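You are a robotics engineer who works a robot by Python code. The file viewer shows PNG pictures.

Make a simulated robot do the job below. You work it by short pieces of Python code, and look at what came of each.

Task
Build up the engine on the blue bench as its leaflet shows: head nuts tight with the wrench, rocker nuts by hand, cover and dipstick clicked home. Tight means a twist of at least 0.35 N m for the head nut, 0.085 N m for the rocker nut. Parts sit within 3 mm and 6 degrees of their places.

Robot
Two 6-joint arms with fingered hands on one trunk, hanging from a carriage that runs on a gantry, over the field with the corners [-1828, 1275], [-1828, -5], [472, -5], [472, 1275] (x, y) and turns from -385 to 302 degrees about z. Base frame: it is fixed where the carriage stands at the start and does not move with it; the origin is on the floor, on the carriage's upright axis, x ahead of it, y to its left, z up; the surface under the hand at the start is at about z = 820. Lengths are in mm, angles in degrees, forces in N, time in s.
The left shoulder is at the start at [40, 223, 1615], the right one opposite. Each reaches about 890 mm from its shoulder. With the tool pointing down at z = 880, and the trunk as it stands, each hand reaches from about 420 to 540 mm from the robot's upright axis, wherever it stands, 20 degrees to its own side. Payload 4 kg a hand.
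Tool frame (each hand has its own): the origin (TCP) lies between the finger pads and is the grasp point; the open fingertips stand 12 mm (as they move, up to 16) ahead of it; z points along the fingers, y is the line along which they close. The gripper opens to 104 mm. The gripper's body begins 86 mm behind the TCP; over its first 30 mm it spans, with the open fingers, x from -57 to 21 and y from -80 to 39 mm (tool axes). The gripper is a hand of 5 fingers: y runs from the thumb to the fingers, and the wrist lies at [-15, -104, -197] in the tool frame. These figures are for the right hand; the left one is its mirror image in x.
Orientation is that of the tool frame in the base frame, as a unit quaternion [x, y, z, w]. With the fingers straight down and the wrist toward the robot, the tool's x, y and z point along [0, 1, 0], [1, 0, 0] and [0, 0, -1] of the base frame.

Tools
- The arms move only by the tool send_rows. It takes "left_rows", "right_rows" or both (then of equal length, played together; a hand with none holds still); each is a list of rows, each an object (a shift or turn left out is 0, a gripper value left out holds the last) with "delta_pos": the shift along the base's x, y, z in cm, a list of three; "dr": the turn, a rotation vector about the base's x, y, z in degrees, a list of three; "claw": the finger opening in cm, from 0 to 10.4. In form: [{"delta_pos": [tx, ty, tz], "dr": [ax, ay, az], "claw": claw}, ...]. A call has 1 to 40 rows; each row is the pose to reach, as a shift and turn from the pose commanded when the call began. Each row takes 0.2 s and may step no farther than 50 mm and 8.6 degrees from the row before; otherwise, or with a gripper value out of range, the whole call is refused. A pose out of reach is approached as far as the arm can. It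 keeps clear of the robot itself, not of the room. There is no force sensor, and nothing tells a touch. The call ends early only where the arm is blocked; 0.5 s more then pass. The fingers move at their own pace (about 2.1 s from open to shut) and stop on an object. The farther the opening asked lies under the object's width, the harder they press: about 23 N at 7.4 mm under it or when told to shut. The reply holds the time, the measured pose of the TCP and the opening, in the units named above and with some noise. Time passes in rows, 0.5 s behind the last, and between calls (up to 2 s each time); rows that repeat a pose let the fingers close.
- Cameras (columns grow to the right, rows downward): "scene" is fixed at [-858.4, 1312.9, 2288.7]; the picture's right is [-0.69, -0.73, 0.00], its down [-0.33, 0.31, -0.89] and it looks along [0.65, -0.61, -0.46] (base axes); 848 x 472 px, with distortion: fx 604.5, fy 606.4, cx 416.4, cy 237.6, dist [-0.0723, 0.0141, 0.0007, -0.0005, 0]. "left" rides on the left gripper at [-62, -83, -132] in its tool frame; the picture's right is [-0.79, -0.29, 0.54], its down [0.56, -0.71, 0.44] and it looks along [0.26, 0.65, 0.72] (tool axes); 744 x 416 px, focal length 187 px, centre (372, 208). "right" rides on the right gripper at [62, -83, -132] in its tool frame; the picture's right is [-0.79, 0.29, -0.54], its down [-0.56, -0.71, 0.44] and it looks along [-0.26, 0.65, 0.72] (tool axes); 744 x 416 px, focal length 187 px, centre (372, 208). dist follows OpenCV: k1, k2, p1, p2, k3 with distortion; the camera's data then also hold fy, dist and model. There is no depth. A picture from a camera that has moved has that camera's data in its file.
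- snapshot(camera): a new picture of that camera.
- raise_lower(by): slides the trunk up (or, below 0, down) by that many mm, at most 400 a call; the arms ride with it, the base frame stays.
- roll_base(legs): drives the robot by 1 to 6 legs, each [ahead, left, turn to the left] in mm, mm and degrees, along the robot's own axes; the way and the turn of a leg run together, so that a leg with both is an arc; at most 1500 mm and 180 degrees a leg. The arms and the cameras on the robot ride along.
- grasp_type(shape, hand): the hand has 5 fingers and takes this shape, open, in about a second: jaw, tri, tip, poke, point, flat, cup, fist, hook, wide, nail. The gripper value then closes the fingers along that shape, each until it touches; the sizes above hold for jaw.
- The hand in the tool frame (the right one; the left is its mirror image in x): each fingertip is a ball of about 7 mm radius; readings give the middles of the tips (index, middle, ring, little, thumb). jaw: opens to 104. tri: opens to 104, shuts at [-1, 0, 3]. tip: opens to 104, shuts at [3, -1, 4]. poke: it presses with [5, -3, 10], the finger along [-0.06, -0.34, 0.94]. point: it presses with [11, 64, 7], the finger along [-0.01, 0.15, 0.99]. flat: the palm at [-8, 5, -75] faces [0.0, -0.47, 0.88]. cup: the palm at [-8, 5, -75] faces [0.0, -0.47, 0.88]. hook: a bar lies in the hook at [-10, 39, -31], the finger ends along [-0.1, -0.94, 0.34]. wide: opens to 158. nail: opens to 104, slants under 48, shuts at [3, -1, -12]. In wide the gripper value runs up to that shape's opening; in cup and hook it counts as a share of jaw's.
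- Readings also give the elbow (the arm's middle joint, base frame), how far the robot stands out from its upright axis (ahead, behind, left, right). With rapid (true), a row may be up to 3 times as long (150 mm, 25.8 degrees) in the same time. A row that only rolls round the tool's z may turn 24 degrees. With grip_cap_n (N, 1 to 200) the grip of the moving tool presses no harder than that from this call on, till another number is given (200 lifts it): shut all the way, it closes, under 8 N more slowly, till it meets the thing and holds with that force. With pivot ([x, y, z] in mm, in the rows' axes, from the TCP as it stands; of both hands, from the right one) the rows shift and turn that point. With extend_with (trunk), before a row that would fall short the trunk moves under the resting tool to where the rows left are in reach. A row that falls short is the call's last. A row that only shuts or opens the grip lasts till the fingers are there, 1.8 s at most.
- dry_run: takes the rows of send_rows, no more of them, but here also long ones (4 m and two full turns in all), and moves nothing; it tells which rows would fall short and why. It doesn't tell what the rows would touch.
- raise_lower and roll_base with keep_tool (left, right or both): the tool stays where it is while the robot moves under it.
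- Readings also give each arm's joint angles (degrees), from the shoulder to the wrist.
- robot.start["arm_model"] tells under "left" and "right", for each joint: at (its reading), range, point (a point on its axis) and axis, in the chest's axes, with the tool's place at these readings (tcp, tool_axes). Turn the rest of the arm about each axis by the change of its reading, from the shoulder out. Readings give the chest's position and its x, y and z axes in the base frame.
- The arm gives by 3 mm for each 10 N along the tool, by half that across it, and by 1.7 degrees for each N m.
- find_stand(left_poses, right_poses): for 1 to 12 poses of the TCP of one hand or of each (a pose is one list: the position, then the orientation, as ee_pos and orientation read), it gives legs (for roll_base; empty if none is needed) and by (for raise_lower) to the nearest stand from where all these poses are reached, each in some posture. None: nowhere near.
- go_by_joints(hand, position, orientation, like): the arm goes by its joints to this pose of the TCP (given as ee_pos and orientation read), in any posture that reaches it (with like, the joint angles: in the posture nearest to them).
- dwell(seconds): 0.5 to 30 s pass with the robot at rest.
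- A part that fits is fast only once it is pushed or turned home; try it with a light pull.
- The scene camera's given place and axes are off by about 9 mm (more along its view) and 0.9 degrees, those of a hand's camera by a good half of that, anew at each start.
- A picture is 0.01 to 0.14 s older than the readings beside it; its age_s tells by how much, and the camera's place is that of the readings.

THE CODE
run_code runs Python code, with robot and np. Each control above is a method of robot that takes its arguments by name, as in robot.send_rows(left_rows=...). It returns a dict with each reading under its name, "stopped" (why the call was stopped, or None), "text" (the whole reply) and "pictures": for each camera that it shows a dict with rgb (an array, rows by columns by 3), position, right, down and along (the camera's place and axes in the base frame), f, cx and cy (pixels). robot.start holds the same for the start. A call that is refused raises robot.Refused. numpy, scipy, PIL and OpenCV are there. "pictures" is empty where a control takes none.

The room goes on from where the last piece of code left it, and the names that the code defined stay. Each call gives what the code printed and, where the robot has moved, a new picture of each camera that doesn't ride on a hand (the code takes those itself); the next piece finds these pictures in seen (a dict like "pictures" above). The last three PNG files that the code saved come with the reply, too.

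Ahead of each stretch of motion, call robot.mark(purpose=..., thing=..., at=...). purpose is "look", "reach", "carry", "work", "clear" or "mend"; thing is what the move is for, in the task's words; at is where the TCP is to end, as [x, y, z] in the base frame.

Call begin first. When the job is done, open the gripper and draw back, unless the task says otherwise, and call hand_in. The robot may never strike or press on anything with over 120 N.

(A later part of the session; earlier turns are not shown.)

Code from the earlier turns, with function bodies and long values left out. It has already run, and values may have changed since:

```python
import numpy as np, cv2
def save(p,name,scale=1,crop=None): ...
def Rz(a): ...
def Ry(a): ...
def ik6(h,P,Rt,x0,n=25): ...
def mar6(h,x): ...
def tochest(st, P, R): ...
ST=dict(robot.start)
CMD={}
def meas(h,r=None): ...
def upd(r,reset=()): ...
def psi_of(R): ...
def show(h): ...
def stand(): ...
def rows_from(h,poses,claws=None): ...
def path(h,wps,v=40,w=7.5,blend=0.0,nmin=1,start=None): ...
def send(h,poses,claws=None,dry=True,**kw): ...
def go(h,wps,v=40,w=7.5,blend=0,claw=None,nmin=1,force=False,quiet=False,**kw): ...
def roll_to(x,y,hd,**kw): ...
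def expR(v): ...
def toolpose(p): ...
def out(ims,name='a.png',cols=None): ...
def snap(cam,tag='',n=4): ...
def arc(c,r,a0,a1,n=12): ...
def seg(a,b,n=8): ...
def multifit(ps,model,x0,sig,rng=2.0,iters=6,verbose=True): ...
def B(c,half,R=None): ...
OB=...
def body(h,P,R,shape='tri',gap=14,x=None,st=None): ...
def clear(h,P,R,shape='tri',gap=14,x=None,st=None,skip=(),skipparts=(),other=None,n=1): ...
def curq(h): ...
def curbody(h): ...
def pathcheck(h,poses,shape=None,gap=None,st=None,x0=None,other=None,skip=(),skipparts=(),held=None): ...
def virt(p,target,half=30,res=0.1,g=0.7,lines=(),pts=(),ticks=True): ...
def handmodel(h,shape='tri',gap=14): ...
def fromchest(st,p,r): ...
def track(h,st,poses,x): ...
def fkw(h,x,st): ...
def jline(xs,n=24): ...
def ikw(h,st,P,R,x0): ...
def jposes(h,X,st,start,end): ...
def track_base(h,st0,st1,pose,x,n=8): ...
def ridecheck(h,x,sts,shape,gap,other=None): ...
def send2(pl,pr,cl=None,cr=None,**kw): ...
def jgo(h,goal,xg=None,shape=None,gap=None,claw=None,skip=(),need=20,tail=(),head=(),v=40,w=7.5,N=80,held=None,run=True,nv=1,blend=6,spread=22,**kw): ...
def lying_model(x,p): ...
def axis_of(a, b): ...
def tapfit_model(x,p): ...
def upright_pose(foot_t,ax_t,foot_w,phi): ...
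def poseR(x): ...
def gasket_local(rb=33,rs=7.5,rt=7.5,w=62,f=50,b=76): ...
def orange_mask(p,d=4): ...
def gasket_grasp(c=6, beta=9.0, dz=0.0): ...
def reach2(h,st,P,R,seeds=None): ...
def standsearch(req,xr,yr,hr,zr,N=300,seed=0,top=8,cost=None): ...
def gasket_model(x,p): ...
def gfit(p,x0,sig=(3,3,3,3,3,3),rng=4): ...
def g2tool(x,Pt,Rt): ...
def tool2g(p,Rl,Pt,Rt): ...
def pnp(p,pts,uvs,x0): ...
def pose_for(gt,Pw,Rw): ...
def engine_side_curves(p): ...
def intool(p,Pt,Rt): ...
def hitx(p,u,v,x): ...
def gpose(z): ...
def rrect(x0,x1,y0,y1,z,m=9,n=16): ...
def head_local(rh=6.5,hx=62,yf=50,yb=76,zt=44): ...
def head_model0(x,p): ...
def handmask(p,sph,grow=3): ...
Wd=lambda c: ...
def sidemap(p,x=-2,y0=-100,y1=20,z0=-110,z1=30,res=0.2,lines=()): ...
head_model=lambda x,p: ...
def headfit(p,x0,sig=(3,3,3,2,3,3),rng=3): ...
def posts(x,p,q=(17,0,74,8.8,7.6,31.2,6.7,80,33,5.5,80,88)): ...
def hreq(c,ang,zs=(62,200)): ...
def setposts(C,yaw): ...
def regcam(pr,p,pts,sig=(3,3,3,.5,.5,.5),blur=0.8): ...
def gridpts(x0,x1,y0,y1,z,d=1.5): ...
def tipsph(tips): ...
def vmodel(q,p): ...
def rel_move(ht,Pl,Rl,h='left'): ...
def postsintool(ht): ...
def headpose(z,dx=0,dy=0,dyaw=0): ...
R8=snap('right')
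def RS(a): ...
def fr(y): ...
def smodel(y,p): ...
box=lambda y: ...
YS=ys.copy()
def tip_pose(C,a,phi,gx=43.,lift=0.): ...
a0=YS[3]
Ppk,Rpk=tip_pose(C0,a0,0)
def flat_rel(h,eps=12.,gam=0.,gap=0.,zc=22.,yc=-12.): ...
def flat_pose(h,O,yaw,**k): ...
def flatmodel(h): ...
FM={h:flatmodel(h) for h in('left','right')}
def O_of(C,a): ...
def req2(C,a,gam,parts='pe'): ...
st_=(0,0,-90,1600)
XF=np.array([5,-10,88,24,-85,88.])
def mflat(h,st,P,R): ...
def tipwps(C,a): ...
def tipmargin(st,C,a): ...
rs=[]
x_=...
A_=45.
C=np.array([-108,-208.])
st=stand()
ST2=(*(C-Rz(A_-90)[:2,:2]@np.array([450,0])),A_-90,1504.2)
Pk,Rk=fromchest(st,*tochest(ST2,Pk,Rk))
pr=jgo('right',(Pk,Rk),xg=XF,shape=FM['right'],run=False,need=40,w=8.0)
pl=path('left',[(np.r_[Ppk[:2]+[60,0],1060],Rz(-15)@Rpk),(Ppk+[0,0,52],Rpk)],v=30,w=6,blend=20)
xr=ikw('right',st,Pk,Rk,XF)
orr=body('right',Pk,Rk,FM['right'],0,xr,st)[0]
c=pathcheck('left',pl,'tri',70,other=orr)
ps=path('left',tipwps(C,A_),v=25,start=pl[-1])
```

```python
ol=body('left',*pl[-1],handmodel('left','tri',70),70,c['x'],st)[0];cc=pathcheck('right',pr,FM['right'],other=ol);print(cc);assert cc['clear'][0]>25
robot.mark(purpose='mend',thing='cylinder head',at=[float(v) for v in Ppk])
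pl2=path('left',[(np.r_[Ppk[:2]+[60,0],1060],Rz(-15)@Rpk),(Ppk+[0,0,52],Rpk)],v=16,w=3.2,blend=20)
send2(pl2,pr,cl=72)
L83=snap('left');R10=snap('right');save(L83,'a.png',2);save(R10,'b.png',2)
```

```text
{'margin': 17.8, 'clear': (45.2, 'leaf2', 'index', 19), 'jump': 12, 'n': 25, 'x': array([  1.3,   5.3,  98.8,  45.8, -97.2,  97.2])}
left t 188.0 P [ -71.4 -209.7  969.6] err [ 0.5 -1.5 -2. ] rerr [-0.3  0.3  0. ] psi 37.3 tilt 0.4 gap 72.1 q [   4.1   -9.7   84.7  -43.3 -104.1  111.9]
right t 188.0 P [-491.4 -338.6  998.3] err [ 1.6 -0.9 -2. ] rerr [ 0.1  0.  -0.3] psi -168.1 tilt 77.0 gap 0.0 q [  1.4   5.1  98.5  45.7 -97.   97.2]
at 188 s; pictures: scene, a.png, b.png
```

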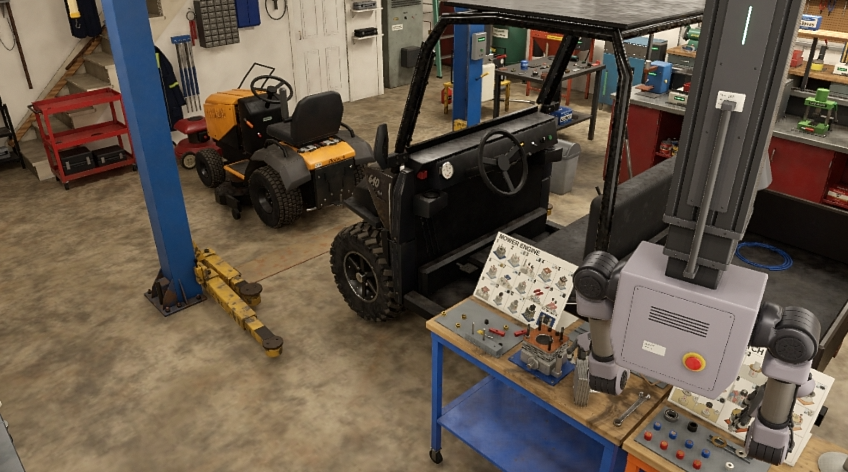

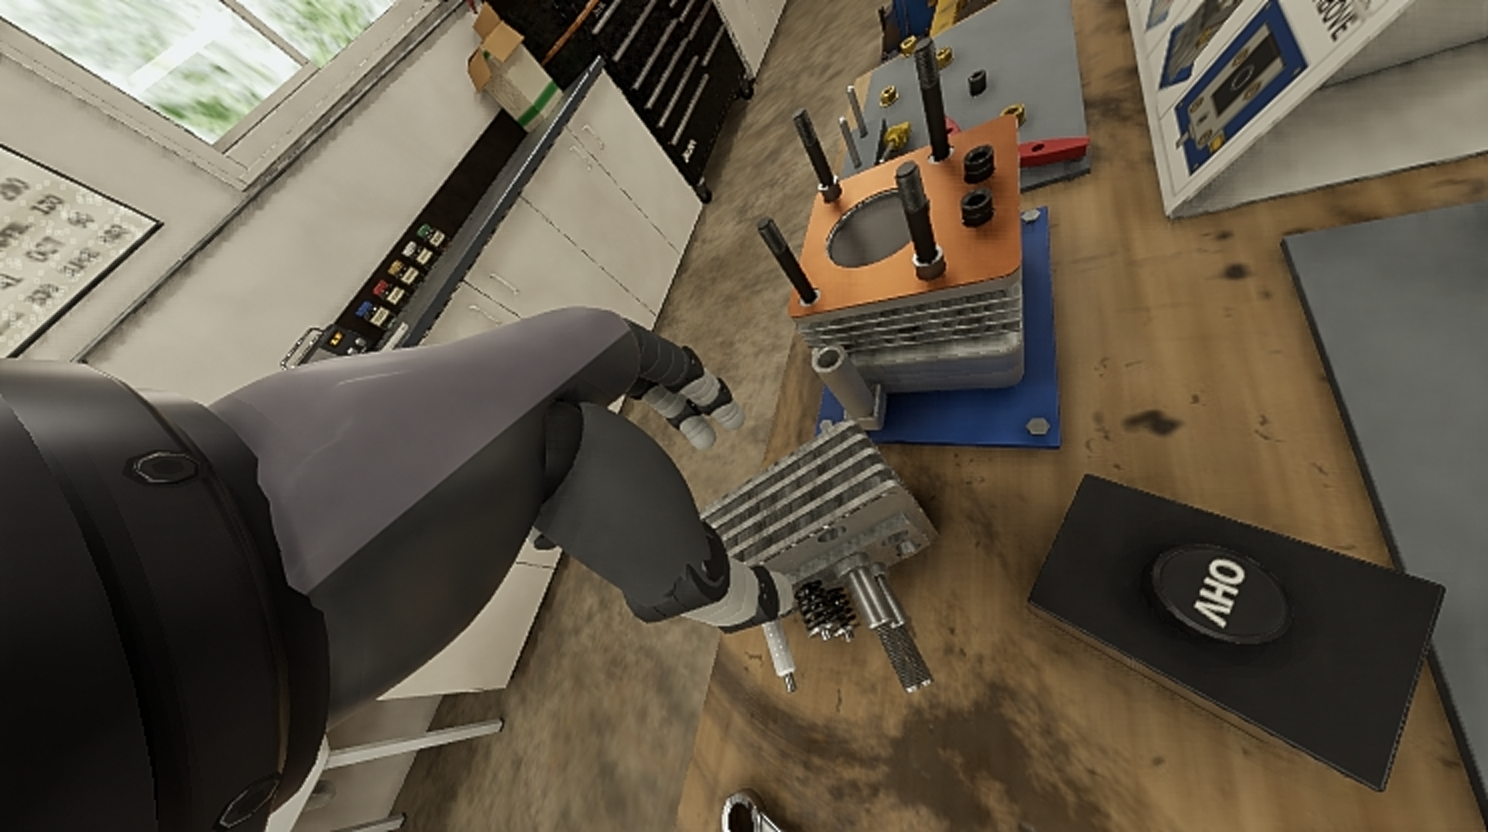

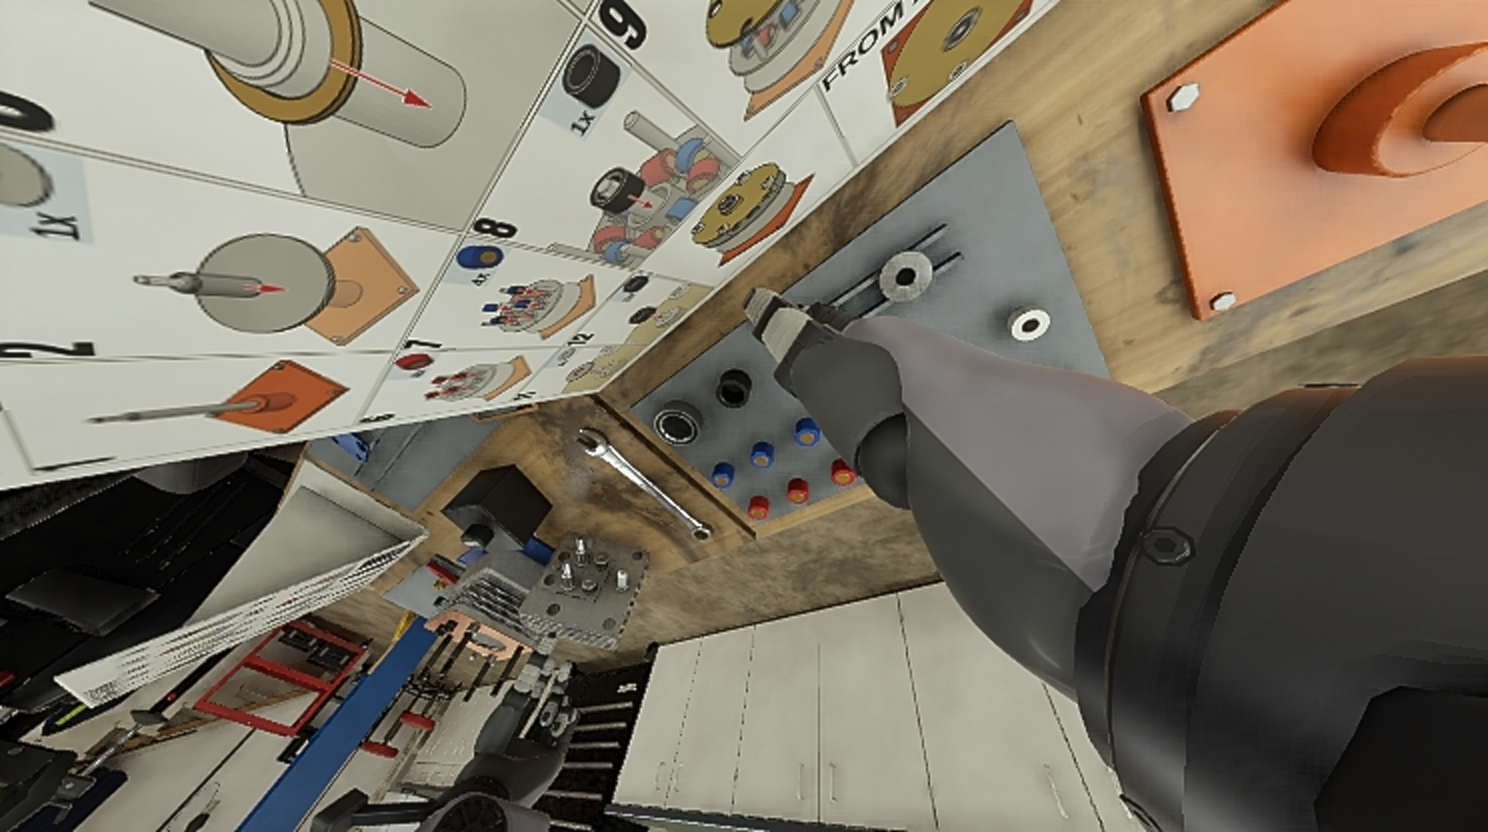

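```python
def cylsil_local(cam,c,r,z0,z1,n=8):
    c=np.array([c[0],c[1],0.]);d=cam[:2]-c[:2];D=np.linalg.norm(d);a=np.arctan2(d[1],d[0]);b=np.arccos(min(1,r/D));o=[]
    for s in(1,-1):
        e=c+r*np.array([np.cos(a+s*b),np.sin(a+s*b),0]);o.append(seg(e+[0,0,z0],e+[0,0,z1],n))
    return o
def side_model(O,R,p):
    cam=R.T@(p['position']-O)
    cs=[seg([62,44,0],[62,-68,0],20),seg([62,44,44],[62,-68,44],20),seg([54,-75.2,44],[-54,-75.2,44],16),arc([48,-36,44],7.3,0,360,16)]
    cs+=cylsil_local(cam,[17,-31.3],3.9,86,105)+cylsil_local(cam,[17,-31.3],6.7,58,77)+cylsil_local(cam,[0,33],5.5,58,78)
    return [(O+c@R.T,0) for c in cs]
L83['mask']=handmask(L83,tipsph(ST['left_fingertips']),1)
y3=multifit([L83,R8],lambda y,p:side_model(y[:3],RS(y[3]),p) if p is L83 else smodel(y+[y[4],y[5],y[6],0,0,0,0],p),np.r_[YS,0,0,0],[3,3,2,2,1.5,1.5,1.5],rng=3)
y4=multifit([L83],lambda y,p:side_model(y[:3],RS(y[3]),p),y3[:4],[2,2,1,1],rng=2)
out([virt(L83,y4[:3]+RS(y4[3])@np.array([20,-12,44]),half=95,res=0.2,lines=[c for c,_ in side_model(y4[:3],RS(y4[3]),L83)])],'a.png');print(ST['right_fingertips'])
```

```text
fit [ -63.   -184.42  880.77   37.2     1.36   -1.     -2.66] sd [0.18 0.2  0.41 0.11 0.4  0.21 0.41] med [0.35 0.28]
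fit [ -62.86 -184.52  881.22   37.14] sd [0.24 0.21 0.4  0.17] med [0.33]
[[15.6, 96.3, -25.4], [-9.7, 106.1, -19.1], [-35.6, 97.4, -23.8], [-58.9, 75.5, -35.4], [39.2, 57.4, -47.3]]
at 188 s; pictures: a.png
```

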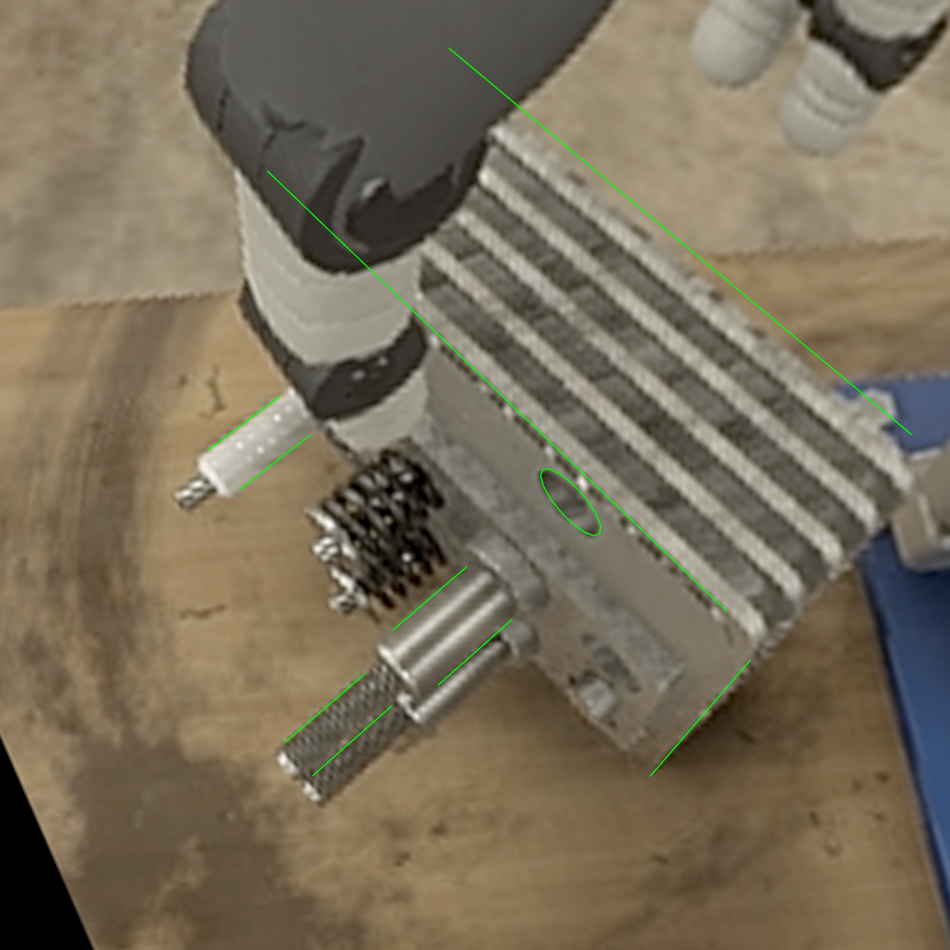

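```python
T=np.array(ST['right_fingertips']);FM={h:flatmodel(h) for h in('left','right')}
Pt,Rt=toolpose(L83);off=CMD['left'][0]-Pt;print(off)
HWID=59.5;ZT=820.0
def tip_pose(C,a,phi,gx=43.,lift=0.):
    d=Rz(a)[:,0];E=np.r_[C[:2],ZT+lift]-HWID*d
    Rh=Rz(a)@Ry(phi-90);Rl=np.array([[0,0,-1],[1,0,0],[0,-1,0.]]);Rl[:,0]=np.cross(Rl[:,1],Rl[:,2])
    return E+Rh@np.array([HWID+gx,0,22])+off,Rh@Rl
a0=y4[3];C0=y4[:3]+RS(a0)@np.array([0,-12.,0])+HWID*Rz(a0)[:,0]
Ppk,Rpk=tip_pose(C0,a0,0,lift=0.8);print(Ppk)
go('left',[(Ppk+[0,0,30],Rpk),(Ppk,Rpk)],v=18,blend=3,claw=66)
send('left',[(Ppk,Rpk)]*7,[28]*7);show('left');print(ST['left_fingertips'])
L84=snap('left');save(L84,'a.png',2)
```

```text
[0.1 1.  1.5]
[ -73.  -206.4  924.8]
left t 189.3 P [ -73.  -206.2  921.2] err [ 0.   0.2 -3.6] rerr [-0.3  0.3  0.1] psi 37.3 tilt 0.4 gap 65.2 q [  4.1  -8.9  76.1 -41.6 -97.7 117.7]
left t 192.0 P [ -72.9 -206.4  921.2] err [ 0.1 -0.  -3.6] rerr [-0.4  0.3  0.1] psi 37.3 tilt 0.5 gap 35.5 q [  4.1  -8.9  76.2 -41.5 -97.6 117.7]
[[-8.1, 26.0, 4.5], [9.5, 26.2, 4.1], [26.3, -4.6, -64.9], [42.7, -8.0, -69.8], [-0.4, -26.9, 2.4]]
at 192 s; pictures: scene, a.png
```

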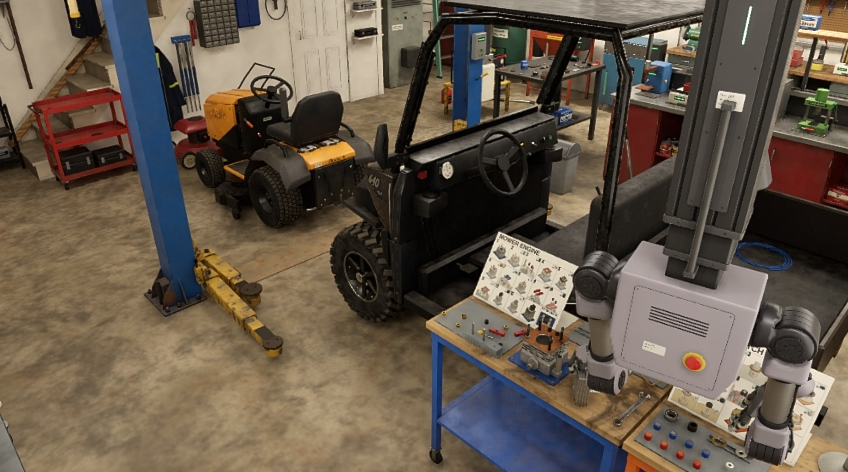

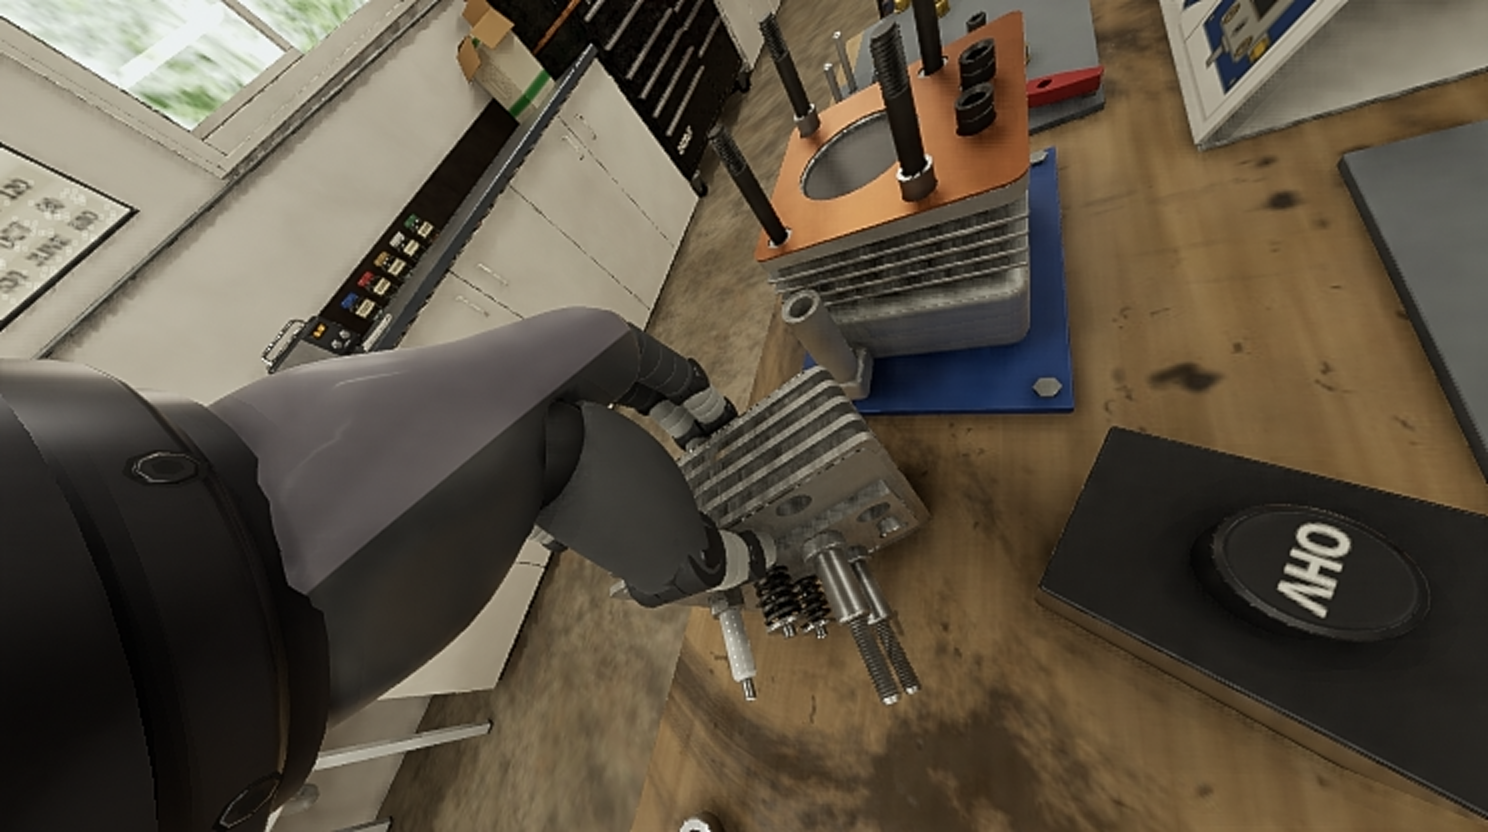

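```python
P0,R0=CMD['left'];Ps,Rs=tip_pose(C,A_,0,lift=0.8);print(Ps)
robot.mark(purpose='mend',thing='cylinder head',at=[float(v) for v in Ps])
go('left',[(P0+[0,0,10],R0),(P0+[-45,-14,10],Rz(3)@R0),(Ps+[0,0,10],Rs),(Ps,Rs)],v=13,w=3,blend=4)
L85=snap('left');R11=snap('right');save(L85,'a.png',2)
L85['mask']=handmask(L85,tipsph(ST['left_fingertips']),1)
def RS6(y): return Rz(y[3])@Ry(y[4]-90)@Rz(y[5])
O0=np.r_[C,ZT+HWID]-HWID*Rz(A_)[:,0]+Rz(A_)@np.array([0,12,0.])
y5=multifit([L85],lambda y,p:side_model(y[:3],RS6(y),p),np.r_[O0,A_,0,0],[3,3,2,2,1,1],rng=3);print(O0)
Pt,Rt=toolpose(L85);print('tool in head',RS6(y5).T@(Pt-y5[:3]),Pt-CMD['left'][0])
out([virt(L85,y5[:3]+RS6(y5)@np.array([20,-12,44]),half=95,res=0.2,lines=[c for c,_ in side_model(y5[:3],RS6(y5),L85)])],'b.png')
```

```text
[-165.5 -264.6  924.8]
left t 193.8 P [ -91.5 -212.5  933.6] err [74.  52.1  8.8] rerr [-0.3  0.2 -6.7] psi 38.3 tilt 0.4 gap 34.2 q [  4.8 -11.4  76.9 -43.6 -99.8 118. ]
fit [-158.18 -242.54  879.06   45.19    0.21   -2.02] sd [0.43 0.37 0.79 0.29 0.59 0.17] med [0.23]
[-158.6 -241.6  879.5]
tool in head [ 55.4 -23.3 -69. ] [74.  53.5  8.6]
at 194 s; pictures: scene, a.png, b.png
```

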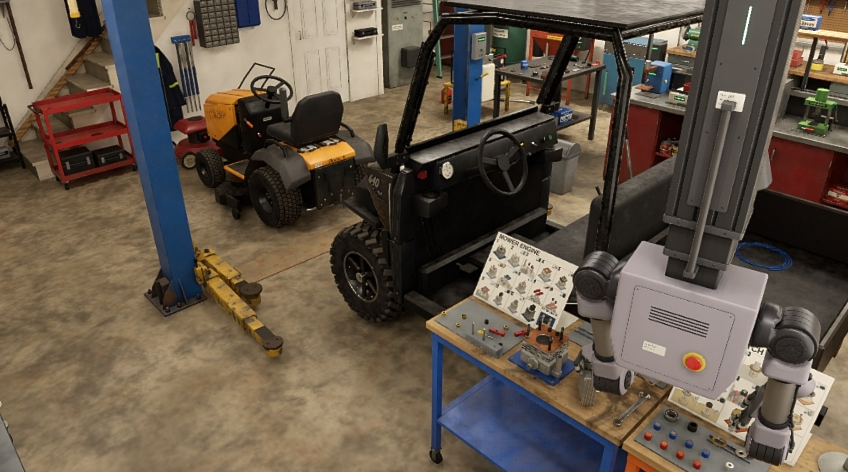

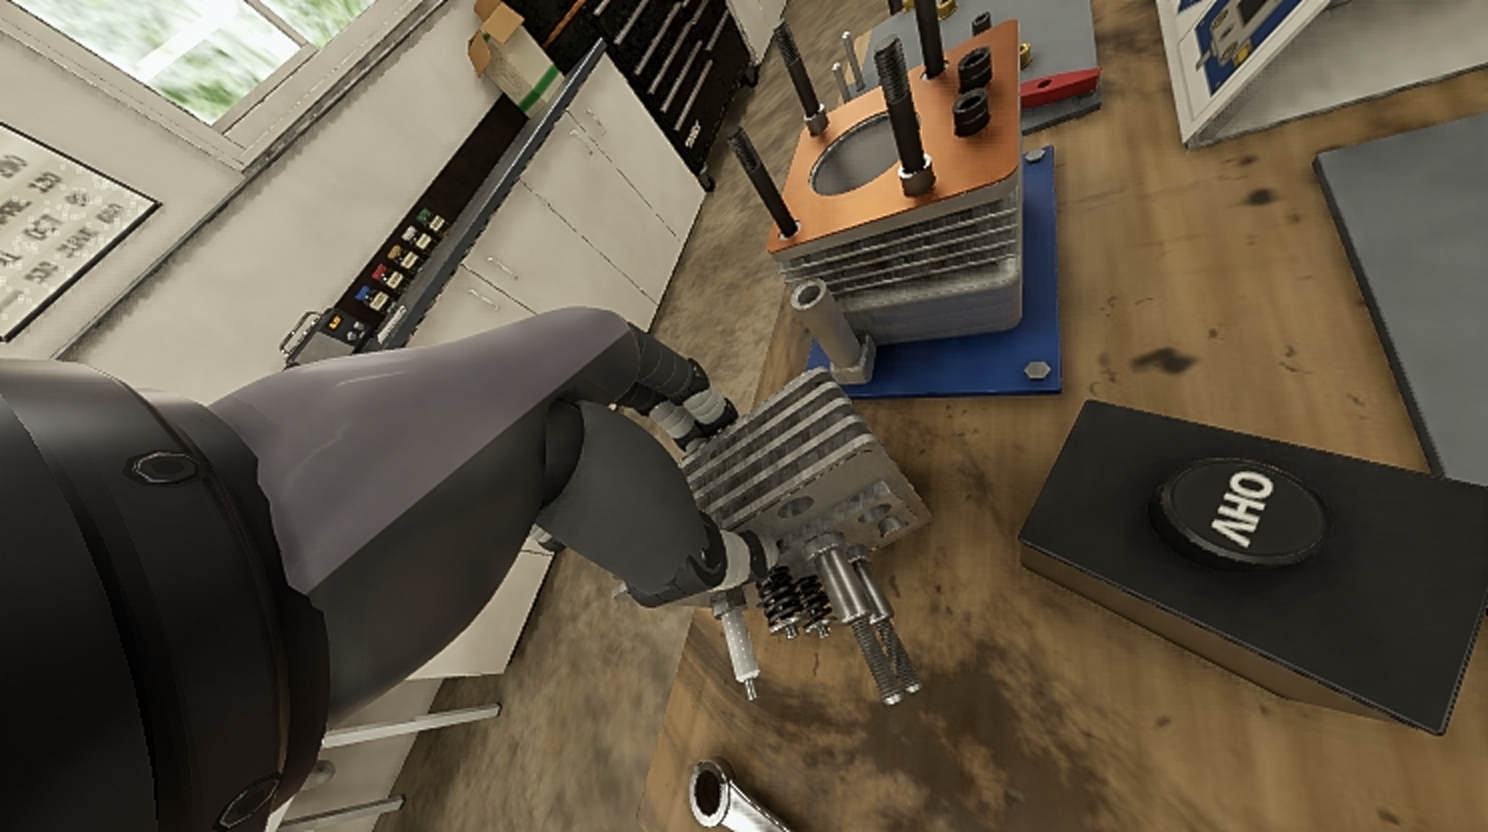

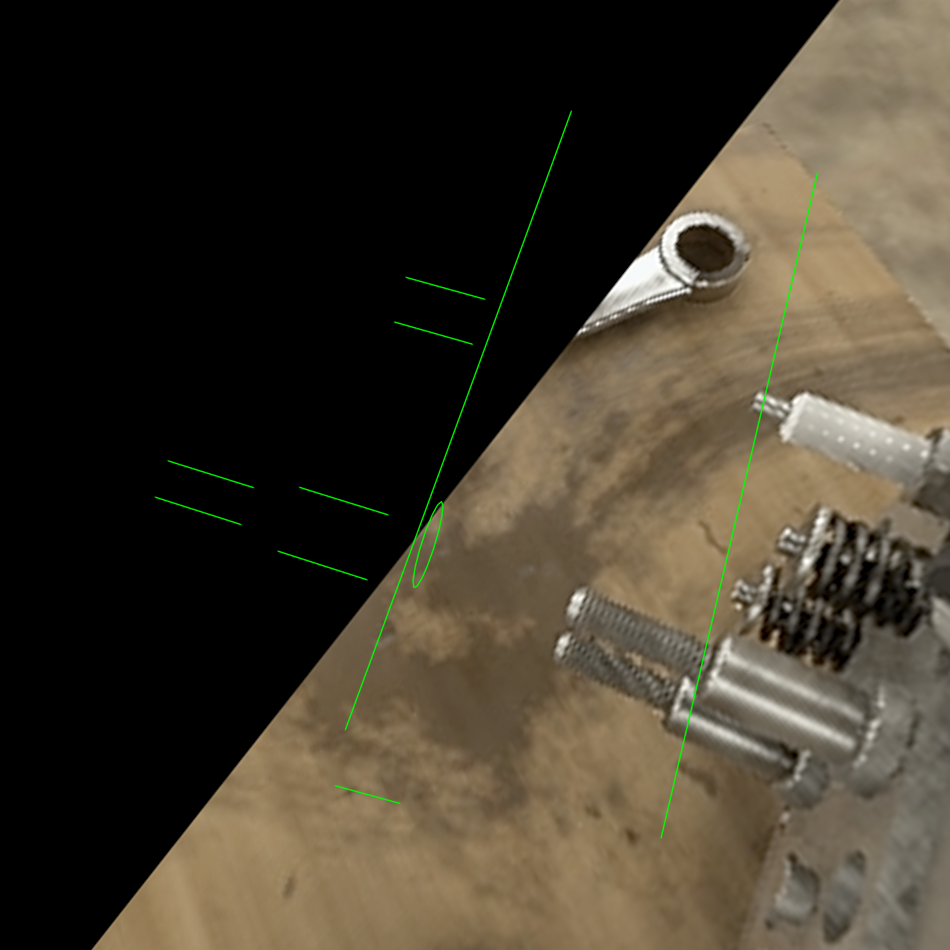

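```python
print([l for l in ST['text'].split('\n') if 'short' in l or 'row' in l or 'reach' in l]);print(ST['text'][:600]);print([k for k in ST.keys()])
r=robot.dry_run(left_rows=[{'delta_pos':[0,0,0]}]);print(r['text'] if isinstance(r,dict) else r)
r=robot.dry_run(left_rows=[{'delta_pos':[-1,-0.3,0]},{'delta_pos':[-2,-0.6,0]},{'delta_pos':[-4,-1.2,0]}]);print(r['text'] if isinstance(r,dict) else r, r.keys())
```

```text
["left hand out of reach, approached as far as the arm can: row 4 (row 4: the arm would meet the robot's body; short by 15.0 mm and 1.0 degrees)"]
t: 193.8
left_ee_pos: [-91.5, -212.5, 933.6]
left_orientation: [0.436, 0.9, -0.003, -0.001]
left_finger_gap: 34.2
left_shape: tri
left_fingertips: [[-8.1, 26.0, 4.5], [9.5, 26.2, 4.1], [25.5, -3.5, -65.8], [42.9, -7.6, -71.1], [-0.4, -26.9, 2.4]]
left_joint angles: [4.8, -11.4, 0.0, 76.9, -43.6, -99.8, 118.0]
left_elbow: [-282.2, 29.6, 1173.3]
left hand out of reach, approached as far as the arm can: row 4 (row 4: the arm would meet the robot's body; short by 15.0 mm and 1.0 degrees)
right_ee_pos: [-492.5, -337.5, 999.5]
right_orientation: [0.608, -0.49, 0.392, -0.486]
right_finger_gap: 0.0
ri
['stopped', 'text', 't', 'left_ee_pos', 'left_orientation', 'left_finger_gap', 'left_shape', 'left_fingertips', 'left_joint angles', 'left_elbow', 'right_ee_pos', 'right_orientation', 'right_finger_gap', 'right_shape', 'right_fingertips', 'right_joint angles', 'right_elbow', 'trunk travel left (down, up)', 'robot x, y, heading', 'stands out', 'chest position', 'chest axes', 'pictures', 'arm_model', "left joints allow a turn about the tool's z of", 'cut short', "right joints allow a turn about the tool's z of", 'left hand out of reach, approached as far as the arm can']
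every row is in reach
left fingertips at the last pose, as now bent (base frame): [[-66.0, -203.0, 929.0], [-77.0, -189.0, 929.0], [-111.0, -194.0, 999.0], [-123.0, -183.0, 1004.0], [-113.0, -229.0, 930.0]]
left hand would fall short: row 1, 2, 3 (row 1: the arm would meet the robot's body; short by 9.0 mm and 0.0 degrees; another posture of the arm reaches the last pose; with extend_with the robot looks for a place from which the rows are in reach)
left fingertips at the last pose, as now bent (base frame): [[-106.0, -215.0, 929.0], [-117.0, -201.0, 929.0], [-151.0, -206.0, 999.0], [-163.0, -195.0, 1004.0], [-153.0, -241.0, 930.0]] dict_keys(['stopped', 'text', 'left hand would fall short', 'left fingertips at the last pose, as now bent (base frame)', 'pictures'])
at 194 s; pictures: scene
```

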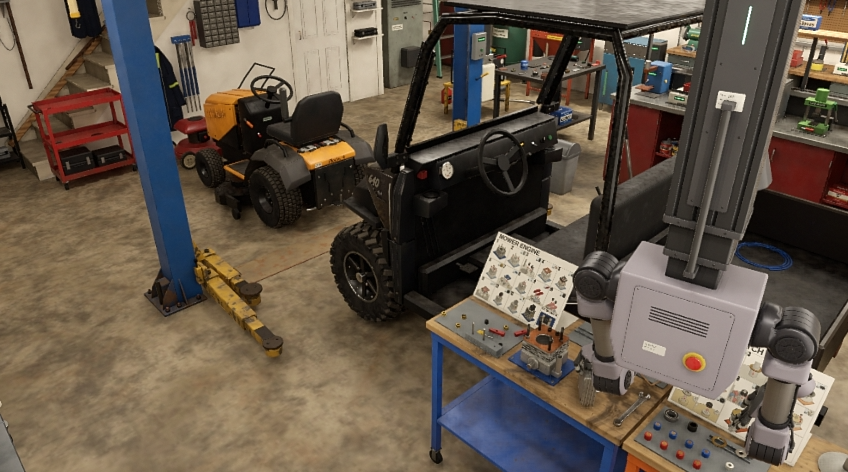

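```python
CMD['left']=meas('left')
_mar6=mar6
def mar6(h,x): return min(_mar6(h,x),x[1]+11.5)
def dry(h,poses):
    r=robot.dry_run(**{h+'_rows':rows_from(h,poses[:40])});t=r['text'].split('\n')[0];return 'every row is in reach' in t,t
def send(h,poses,claws=None,**kw):
    r=None
    for i in range(0,len(poses),40):
        ps=poses[i:i+40]; cl=None if claws is None else claws[i:i+40]
        ok,t=dry(h,ps)
        if not ok: raise Exception(t)
        r=robot.send_rows(**{h+'_rows':rows_from(h,ps,cl)},**kw)
        CMD[h]=(np.array(ps[-1][0],float),ps[-1][1]); upd(r)
        if r.get('stopped') or 'out of reach' in r['text'] or 'cut short' in r['text']:
            print([l for l in r['text'].split('\n') if 'short' in l or 'reach' in l or 'block' in l or 'back' in l],r.get('stopped')); CMD[h]=meas(h); break
    return r
def dry2(pl,pr):
    r=robot.dry_run(left_rows=rows_from('left',pl[:40]),right_rows=rows_from('right',pr[:40]));t=[l for l in r['text'].split('\n') if 'fingertips' not in l];return all('every row is in reach' in l for l in t),t
def send2(pl,pr,cl=None,cr=None,quiet=False,**kw):
    n=max(len(pl),len(pr));pl=pl+[pl[-1]]*(n-len(pl));pr=pr+[pr[-1]]*(n-len(pr))
    for i in range(0,n,40):
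        a=pl[i:i+40];b=pr[i:i+40]
        ok,t=dry2(a,b)
        if not ok: raise Exception(t)
        r=robot.send_rows(left_rows=rows_from('left',a,[cl]*len(a)),right_rows=rows_from('right',b,[cr]*len(b)),**kw)
        CMD['left']=a[-1];CMD['right']=b[-1];upd(r)
        if r.get('stopped') or 'out of reach' in r['text'] or 'cut short' in r['text']:
            print(r['text']);CMD['left']=meas('left');CMD['right']=meas('right');break
    if not quiet: show('left');show('right')
    return r
st=stand();xq=curq('left');rs=[]
for dx in(-80,-110,-140,-170):
    for dy in(0,-25):
        for dh in(0,-6,-12):
            s2=(st[0]+dx,st[1]+dy,st[2]+dh,st[3])
            wp=[tip_pose(C,A_,f) for f in(0,20,40,60,76)];wp+=[(wp[-1][0]+35*Rz(A_)[:,0]+[0,0,18],wp[-1][1])]
            m=track('left',s2,wp,xq)[0]
            rs.append((round(float(m),1),dx,dy,dh,np.round(fkw('left',xq,s2)[0]).tolist(),ridecheck('right',curq('right'),[st,s2],'jaw',30)[:2],clear('right',*fkw('right',curq('right'),s2),FM['right'],x=curq('right'),st=s2)))
rs.sort(reverse=True)
for r in rs[:10]: print(r)
```

```text
(13.7, -170, 0, -6, [-295.0, -249.0, 933.0], (84.0, 'leaf2'), (63.6, 'leaf2', 'index'))
(12.4, -140, 0, -6, [-265.0, -249.0, 933.0], (84.0, 'leaf2'), (61.5, 'leaf2', 'index'))
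(12.3, -170, -25, -6, [-295.0, -274.0, 933.0], (74.7, 'leaf2'), (42.9, 'leaf2', 'index'))
(11.7, -170, -25, 0, [-261.0, -238.0, 933.0], (62.5, 'leaf2'), (30.1, 'leaf2', 'index'))
(11.2, -170, 0, 0, [-261.0, -213.0, 933.0], (84.0, 'leaf2'), (51.8, 'leaf2', 'index'))
(11.1, -140, -25, -6, [-265.0, -274.0, 933.0], (73.1, 'leaf2'), (39.8, 'leaf2', 'index'))
(10.4, -170, 0, -12, [-332.0, -282.0, 933.0], (84.0, 'leaf2'), (69.2, 'table', 'middle'))
(10.1, -110, -25, -6, [-235.0, -274.0, 933.0], (73.1, 'leaf2'), (39.8, 'leaf2', 'index'))
(9.8, -110, 0, -6, [-235.0, -249.0, 933.0], (84.0, 'leaf2'), (61.5, 'leaf2', 'index'))
(9.2, -170, -25, -12, [-332.0, -307.0, 933.0], (83.9, 'leaf2'), (69.2, 'table', 'middle'))
at 194 s; pictures: none, as the robot has not moved
```

```python
def stand_for(h,Pt_,psi_t):
    st=stand();P,R=CMD[h];dh=psi_t-psi_of(R);v=Rz(dh)[:2,:2]@(P[:2]-np.array(st[:2]));p=np.array(Pt_[:2])-v;return (p[0],p[1],st[2]+dh,st[3])
for a in(38.3,42,45,50):
    s2=stand_for('left',tip_pose(C,a,0)[0],a)
    wp=[tip_pose(C,a,f) for f in range(10,71,10)]+[tip_pose(C,a,76)];wp+=[(wp[-1][0]+35*Rz(a)[:,0]+[0,0,18],wp[-1][1])]
    orr=body('right',*fkw('right',curq('right'),s2),FM['right'],0,curq('right'),s2)[0]
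    print(a,np.array(s2),pathcheck('left',wp,'tri',60,st=s2,x0=xq,other=orr,skip=('table','head','posts')),clear('right',*fkw('right',curq('right'),s2),FM['right'],x=curq('right'),st=s2))
```

```text
38.3 [-532.1   46.4  -77.7 1503.7] {'margin': 5.0, 'clear': (19.1, 'studFR', 'camera', 7), 'jump': 18, 'n': 9, 'x': array([-14.1,  39.8,  70.5,  89.8, -61. ,  79.4])} (12.8, 'leaf2', 'index')
42 [-547.6   18.5  -74.  1503.7] {'margin': 5.0, 'clear': (29.6, 'studFR', 'camera', 7), 'jump': 18, 'n': 9, 'x': array([-14.1,  39.8,  70.5,  89.8, -61. ,  79.4])} (-15.3, 'leaf2', 'thumb')
45 [-558.8   -4.8  -71.  1503.7] {'margin': 5.0, 'clear': (36.9, 'studFR', 'camera', 6), 'jump': 18, 'n': 9, 'x': array([-14.1,  39.8,  70.5,  89.8, -61. ,  79.4])} (-21.7, 'leaf2', 'thumb')
50 [-574.7  -44.9  -66.  1503.7] {'margin': 5.0, 'clear': (48.1, 'plate', 'index', 7), 'jump': 18, 'n': 9, 'x': array([-14.1,  39.8,  70.5,  89.8, -61. ,  79.4])} (-31.3, 'leaf2', 'palm')
at 194 s; pictures: none, as the robot has not moved
```

```python
st=stand();Pb=meas('left')[0]
roll_to(st[0]-130,st[1],st[2]-5,keep_tool='left');show('left');print(Pb)
P0,R0=CMD['left'];offz=np.array([0,0,0.])
off=np.zeros(3)
Ps,Rs=tip_pose(C,A_,0,lift=0.0);print(Ps)
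go('left',[(P0+[-30,-12,0],Rz(2)@R0),(np.r_[Ps[:2],P0[2]],Rs),(Ps+[0,0,0.5],Rs)],v=13,w=3,blend=4)
L86=snap('left');save(L86,'a.png',2)
L86['mask']=handmask(L86,tipsph(ST['left_fingertips']),1)
y5=multifit([L86],lambda y,p:side_model(y[:3],RS6(y),p),np.r_[O0,A_,0,0],[3,3,2,2,1,1],rng=3);print(O0)
Pt,Rt=toolpose(L86);print('tool in head',RS6(y5).T@(Pt-y5[:3]),Pt-CMD['left'][0])
out([virt(L86,y5[:3]+RS6(y5)@np.array([20,-12,44]),half=95,res=0.2,lines=[c for c,_ in side_model(y5[:3],RS6(y5),L86)])],'b.png')
```

```text
stand [-581.    92.4  -82.7 1503.4]
left t 197.2 P [ -90.  -211.6  932.5] err [0. 0. 0.] rerr [0. 0. 0.] psi 38.6 tilt 0.2 gap 34.4 q [   5.5    9.8   76.4  -22.5 -100.4  118.1]
[ -91.5 -212.5  933.6]
[-165.6 -265.6  922.5]
left t 199.5 P [-167.3 -266.4  924.3] err [-1.7 -0.8  1.3] rerr [ 0.1 -0.1 -0.3] psi 44.7 tilt 0.2 gap 34.4 q [  14.6   -0.5   64.4  -29.9 -102.1  127.4]
fit [-160.02 -241.14  879.88   45.59   -0.33   -0.16] sd [0.39 0.3  0.59 0.17 0.46 0.12] med [0.3]
[-158.6 -241.6  879.5]
tool in head [ 43.4 -11.6  20.5] [-0.5  1.4  0.2]
at 200 s; pictures: scene, a.png, b.png
```

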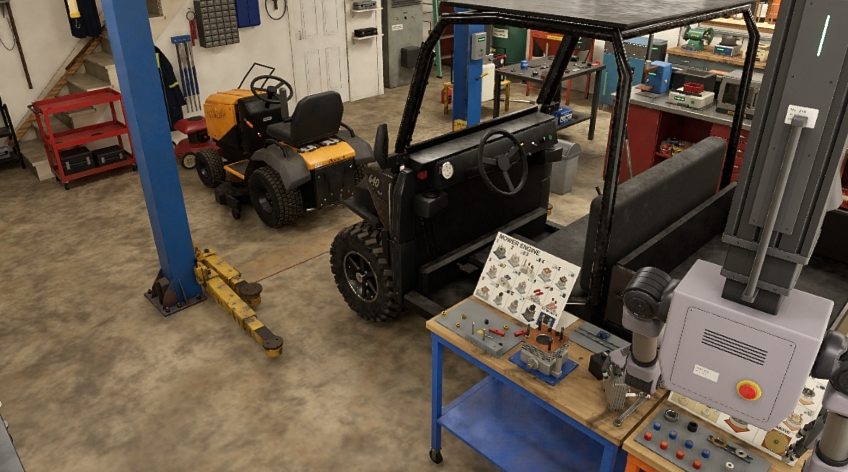

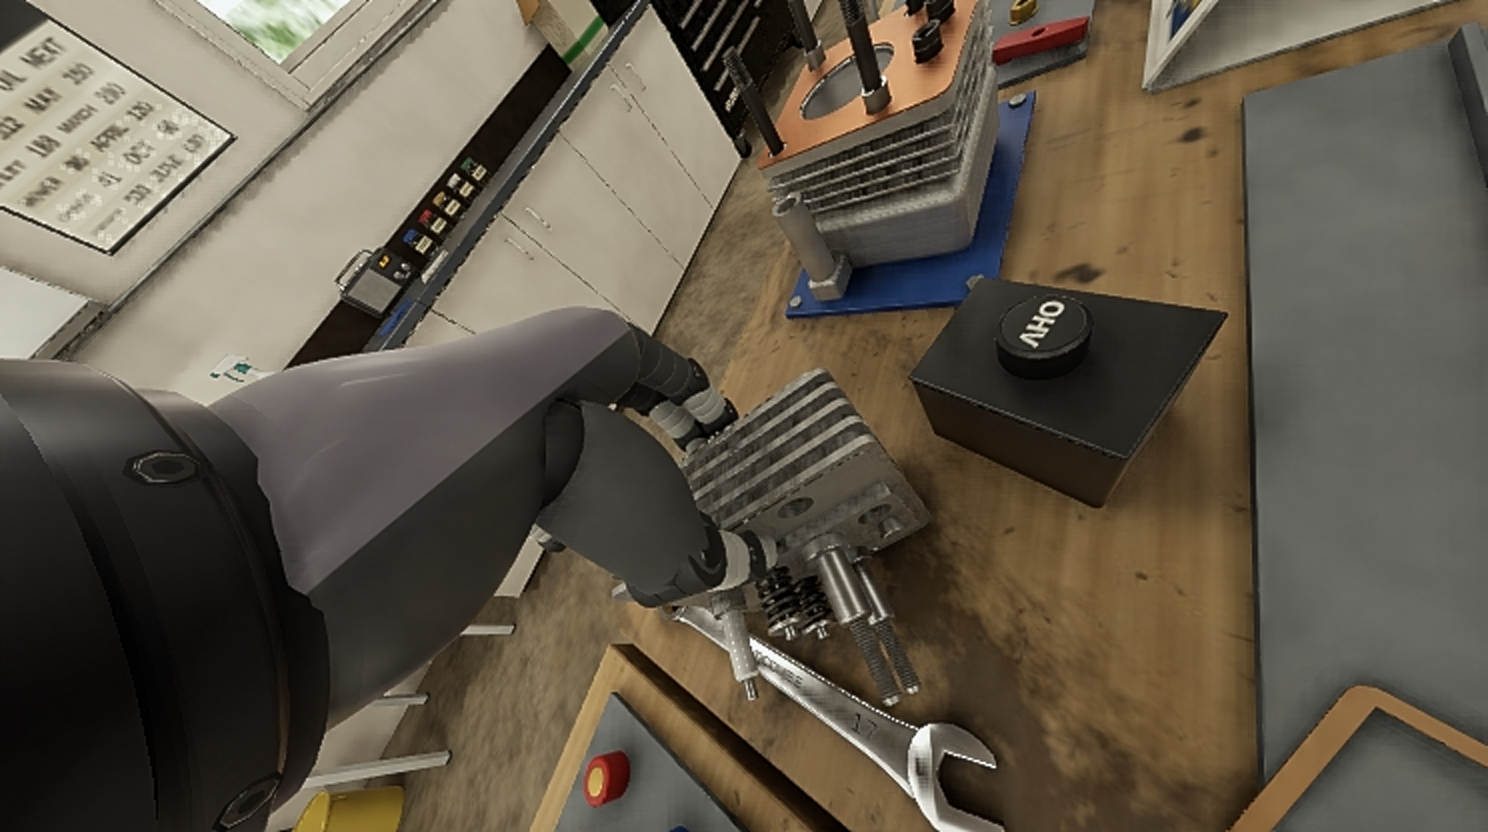

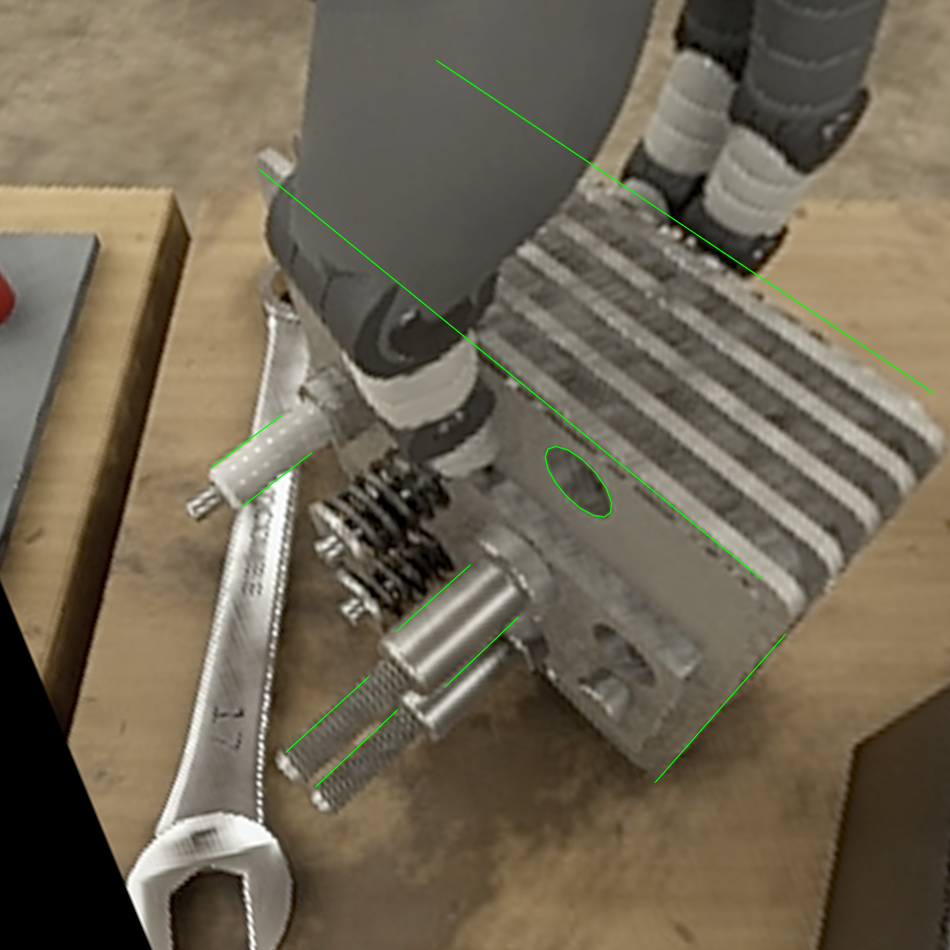

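```python
P0,R0=CMD['left'];E_=np.r_[y5[:2],820.2]+(P0-Pt);ax=Rz(y5[3])[:,1]
def about(P,R,E,ax,deg): M=expR(deg*ax);return E+M@(P-E),M@R
wp=[about(P0,R0,E_,ax,f) for f in np.arange(5,75.1,5)]
ps=path('left',wp,v=20,w=5.5)
print(pathcheck('left',ps,'tri',40,other=curbody('right'),skip=('head','posts')),ps[-1][0])
robot.mark(purpose='mend',thing='cylinder head',at=[float(v) for v in ps[-1][0]])
send('left',ps);show('left');print(ST['left_fingertips'])
L87=snap('left');save(L87,'a.png',2);S5=snap('scene');save(S5,'b.png',7,crop=(530,320,680,440))
```

```text
{'margin': 12.4, 'clear': (4.8, 'table', 'middle', 14), 'jump': 11, 'n': 15, 'x': array([ -9.5,  38.2,  62.4,  90.2, -54.9,  83.1])} [ -85.2 -183.6  866.8]
left t 203.1 P [ -85.  -183.9  868.8] err [ 0.2 -0.3  2. ] rerr [ 0.1 -0.3 -0.1] psi 44.9 tilt 74.7 gap 34.7 q [ -9.9  38.3  63.1  89.5 -54.6  84.1]
[[-7.7, 27.4, 3.9], [9.6, 27.7, 3.5], [25.5, -3.5, -65.8], [42.9, -7.6, -71.1], [0.0, -26.3, 2.9]]
at 203 s; pictures: scene, a.png, b.png
```

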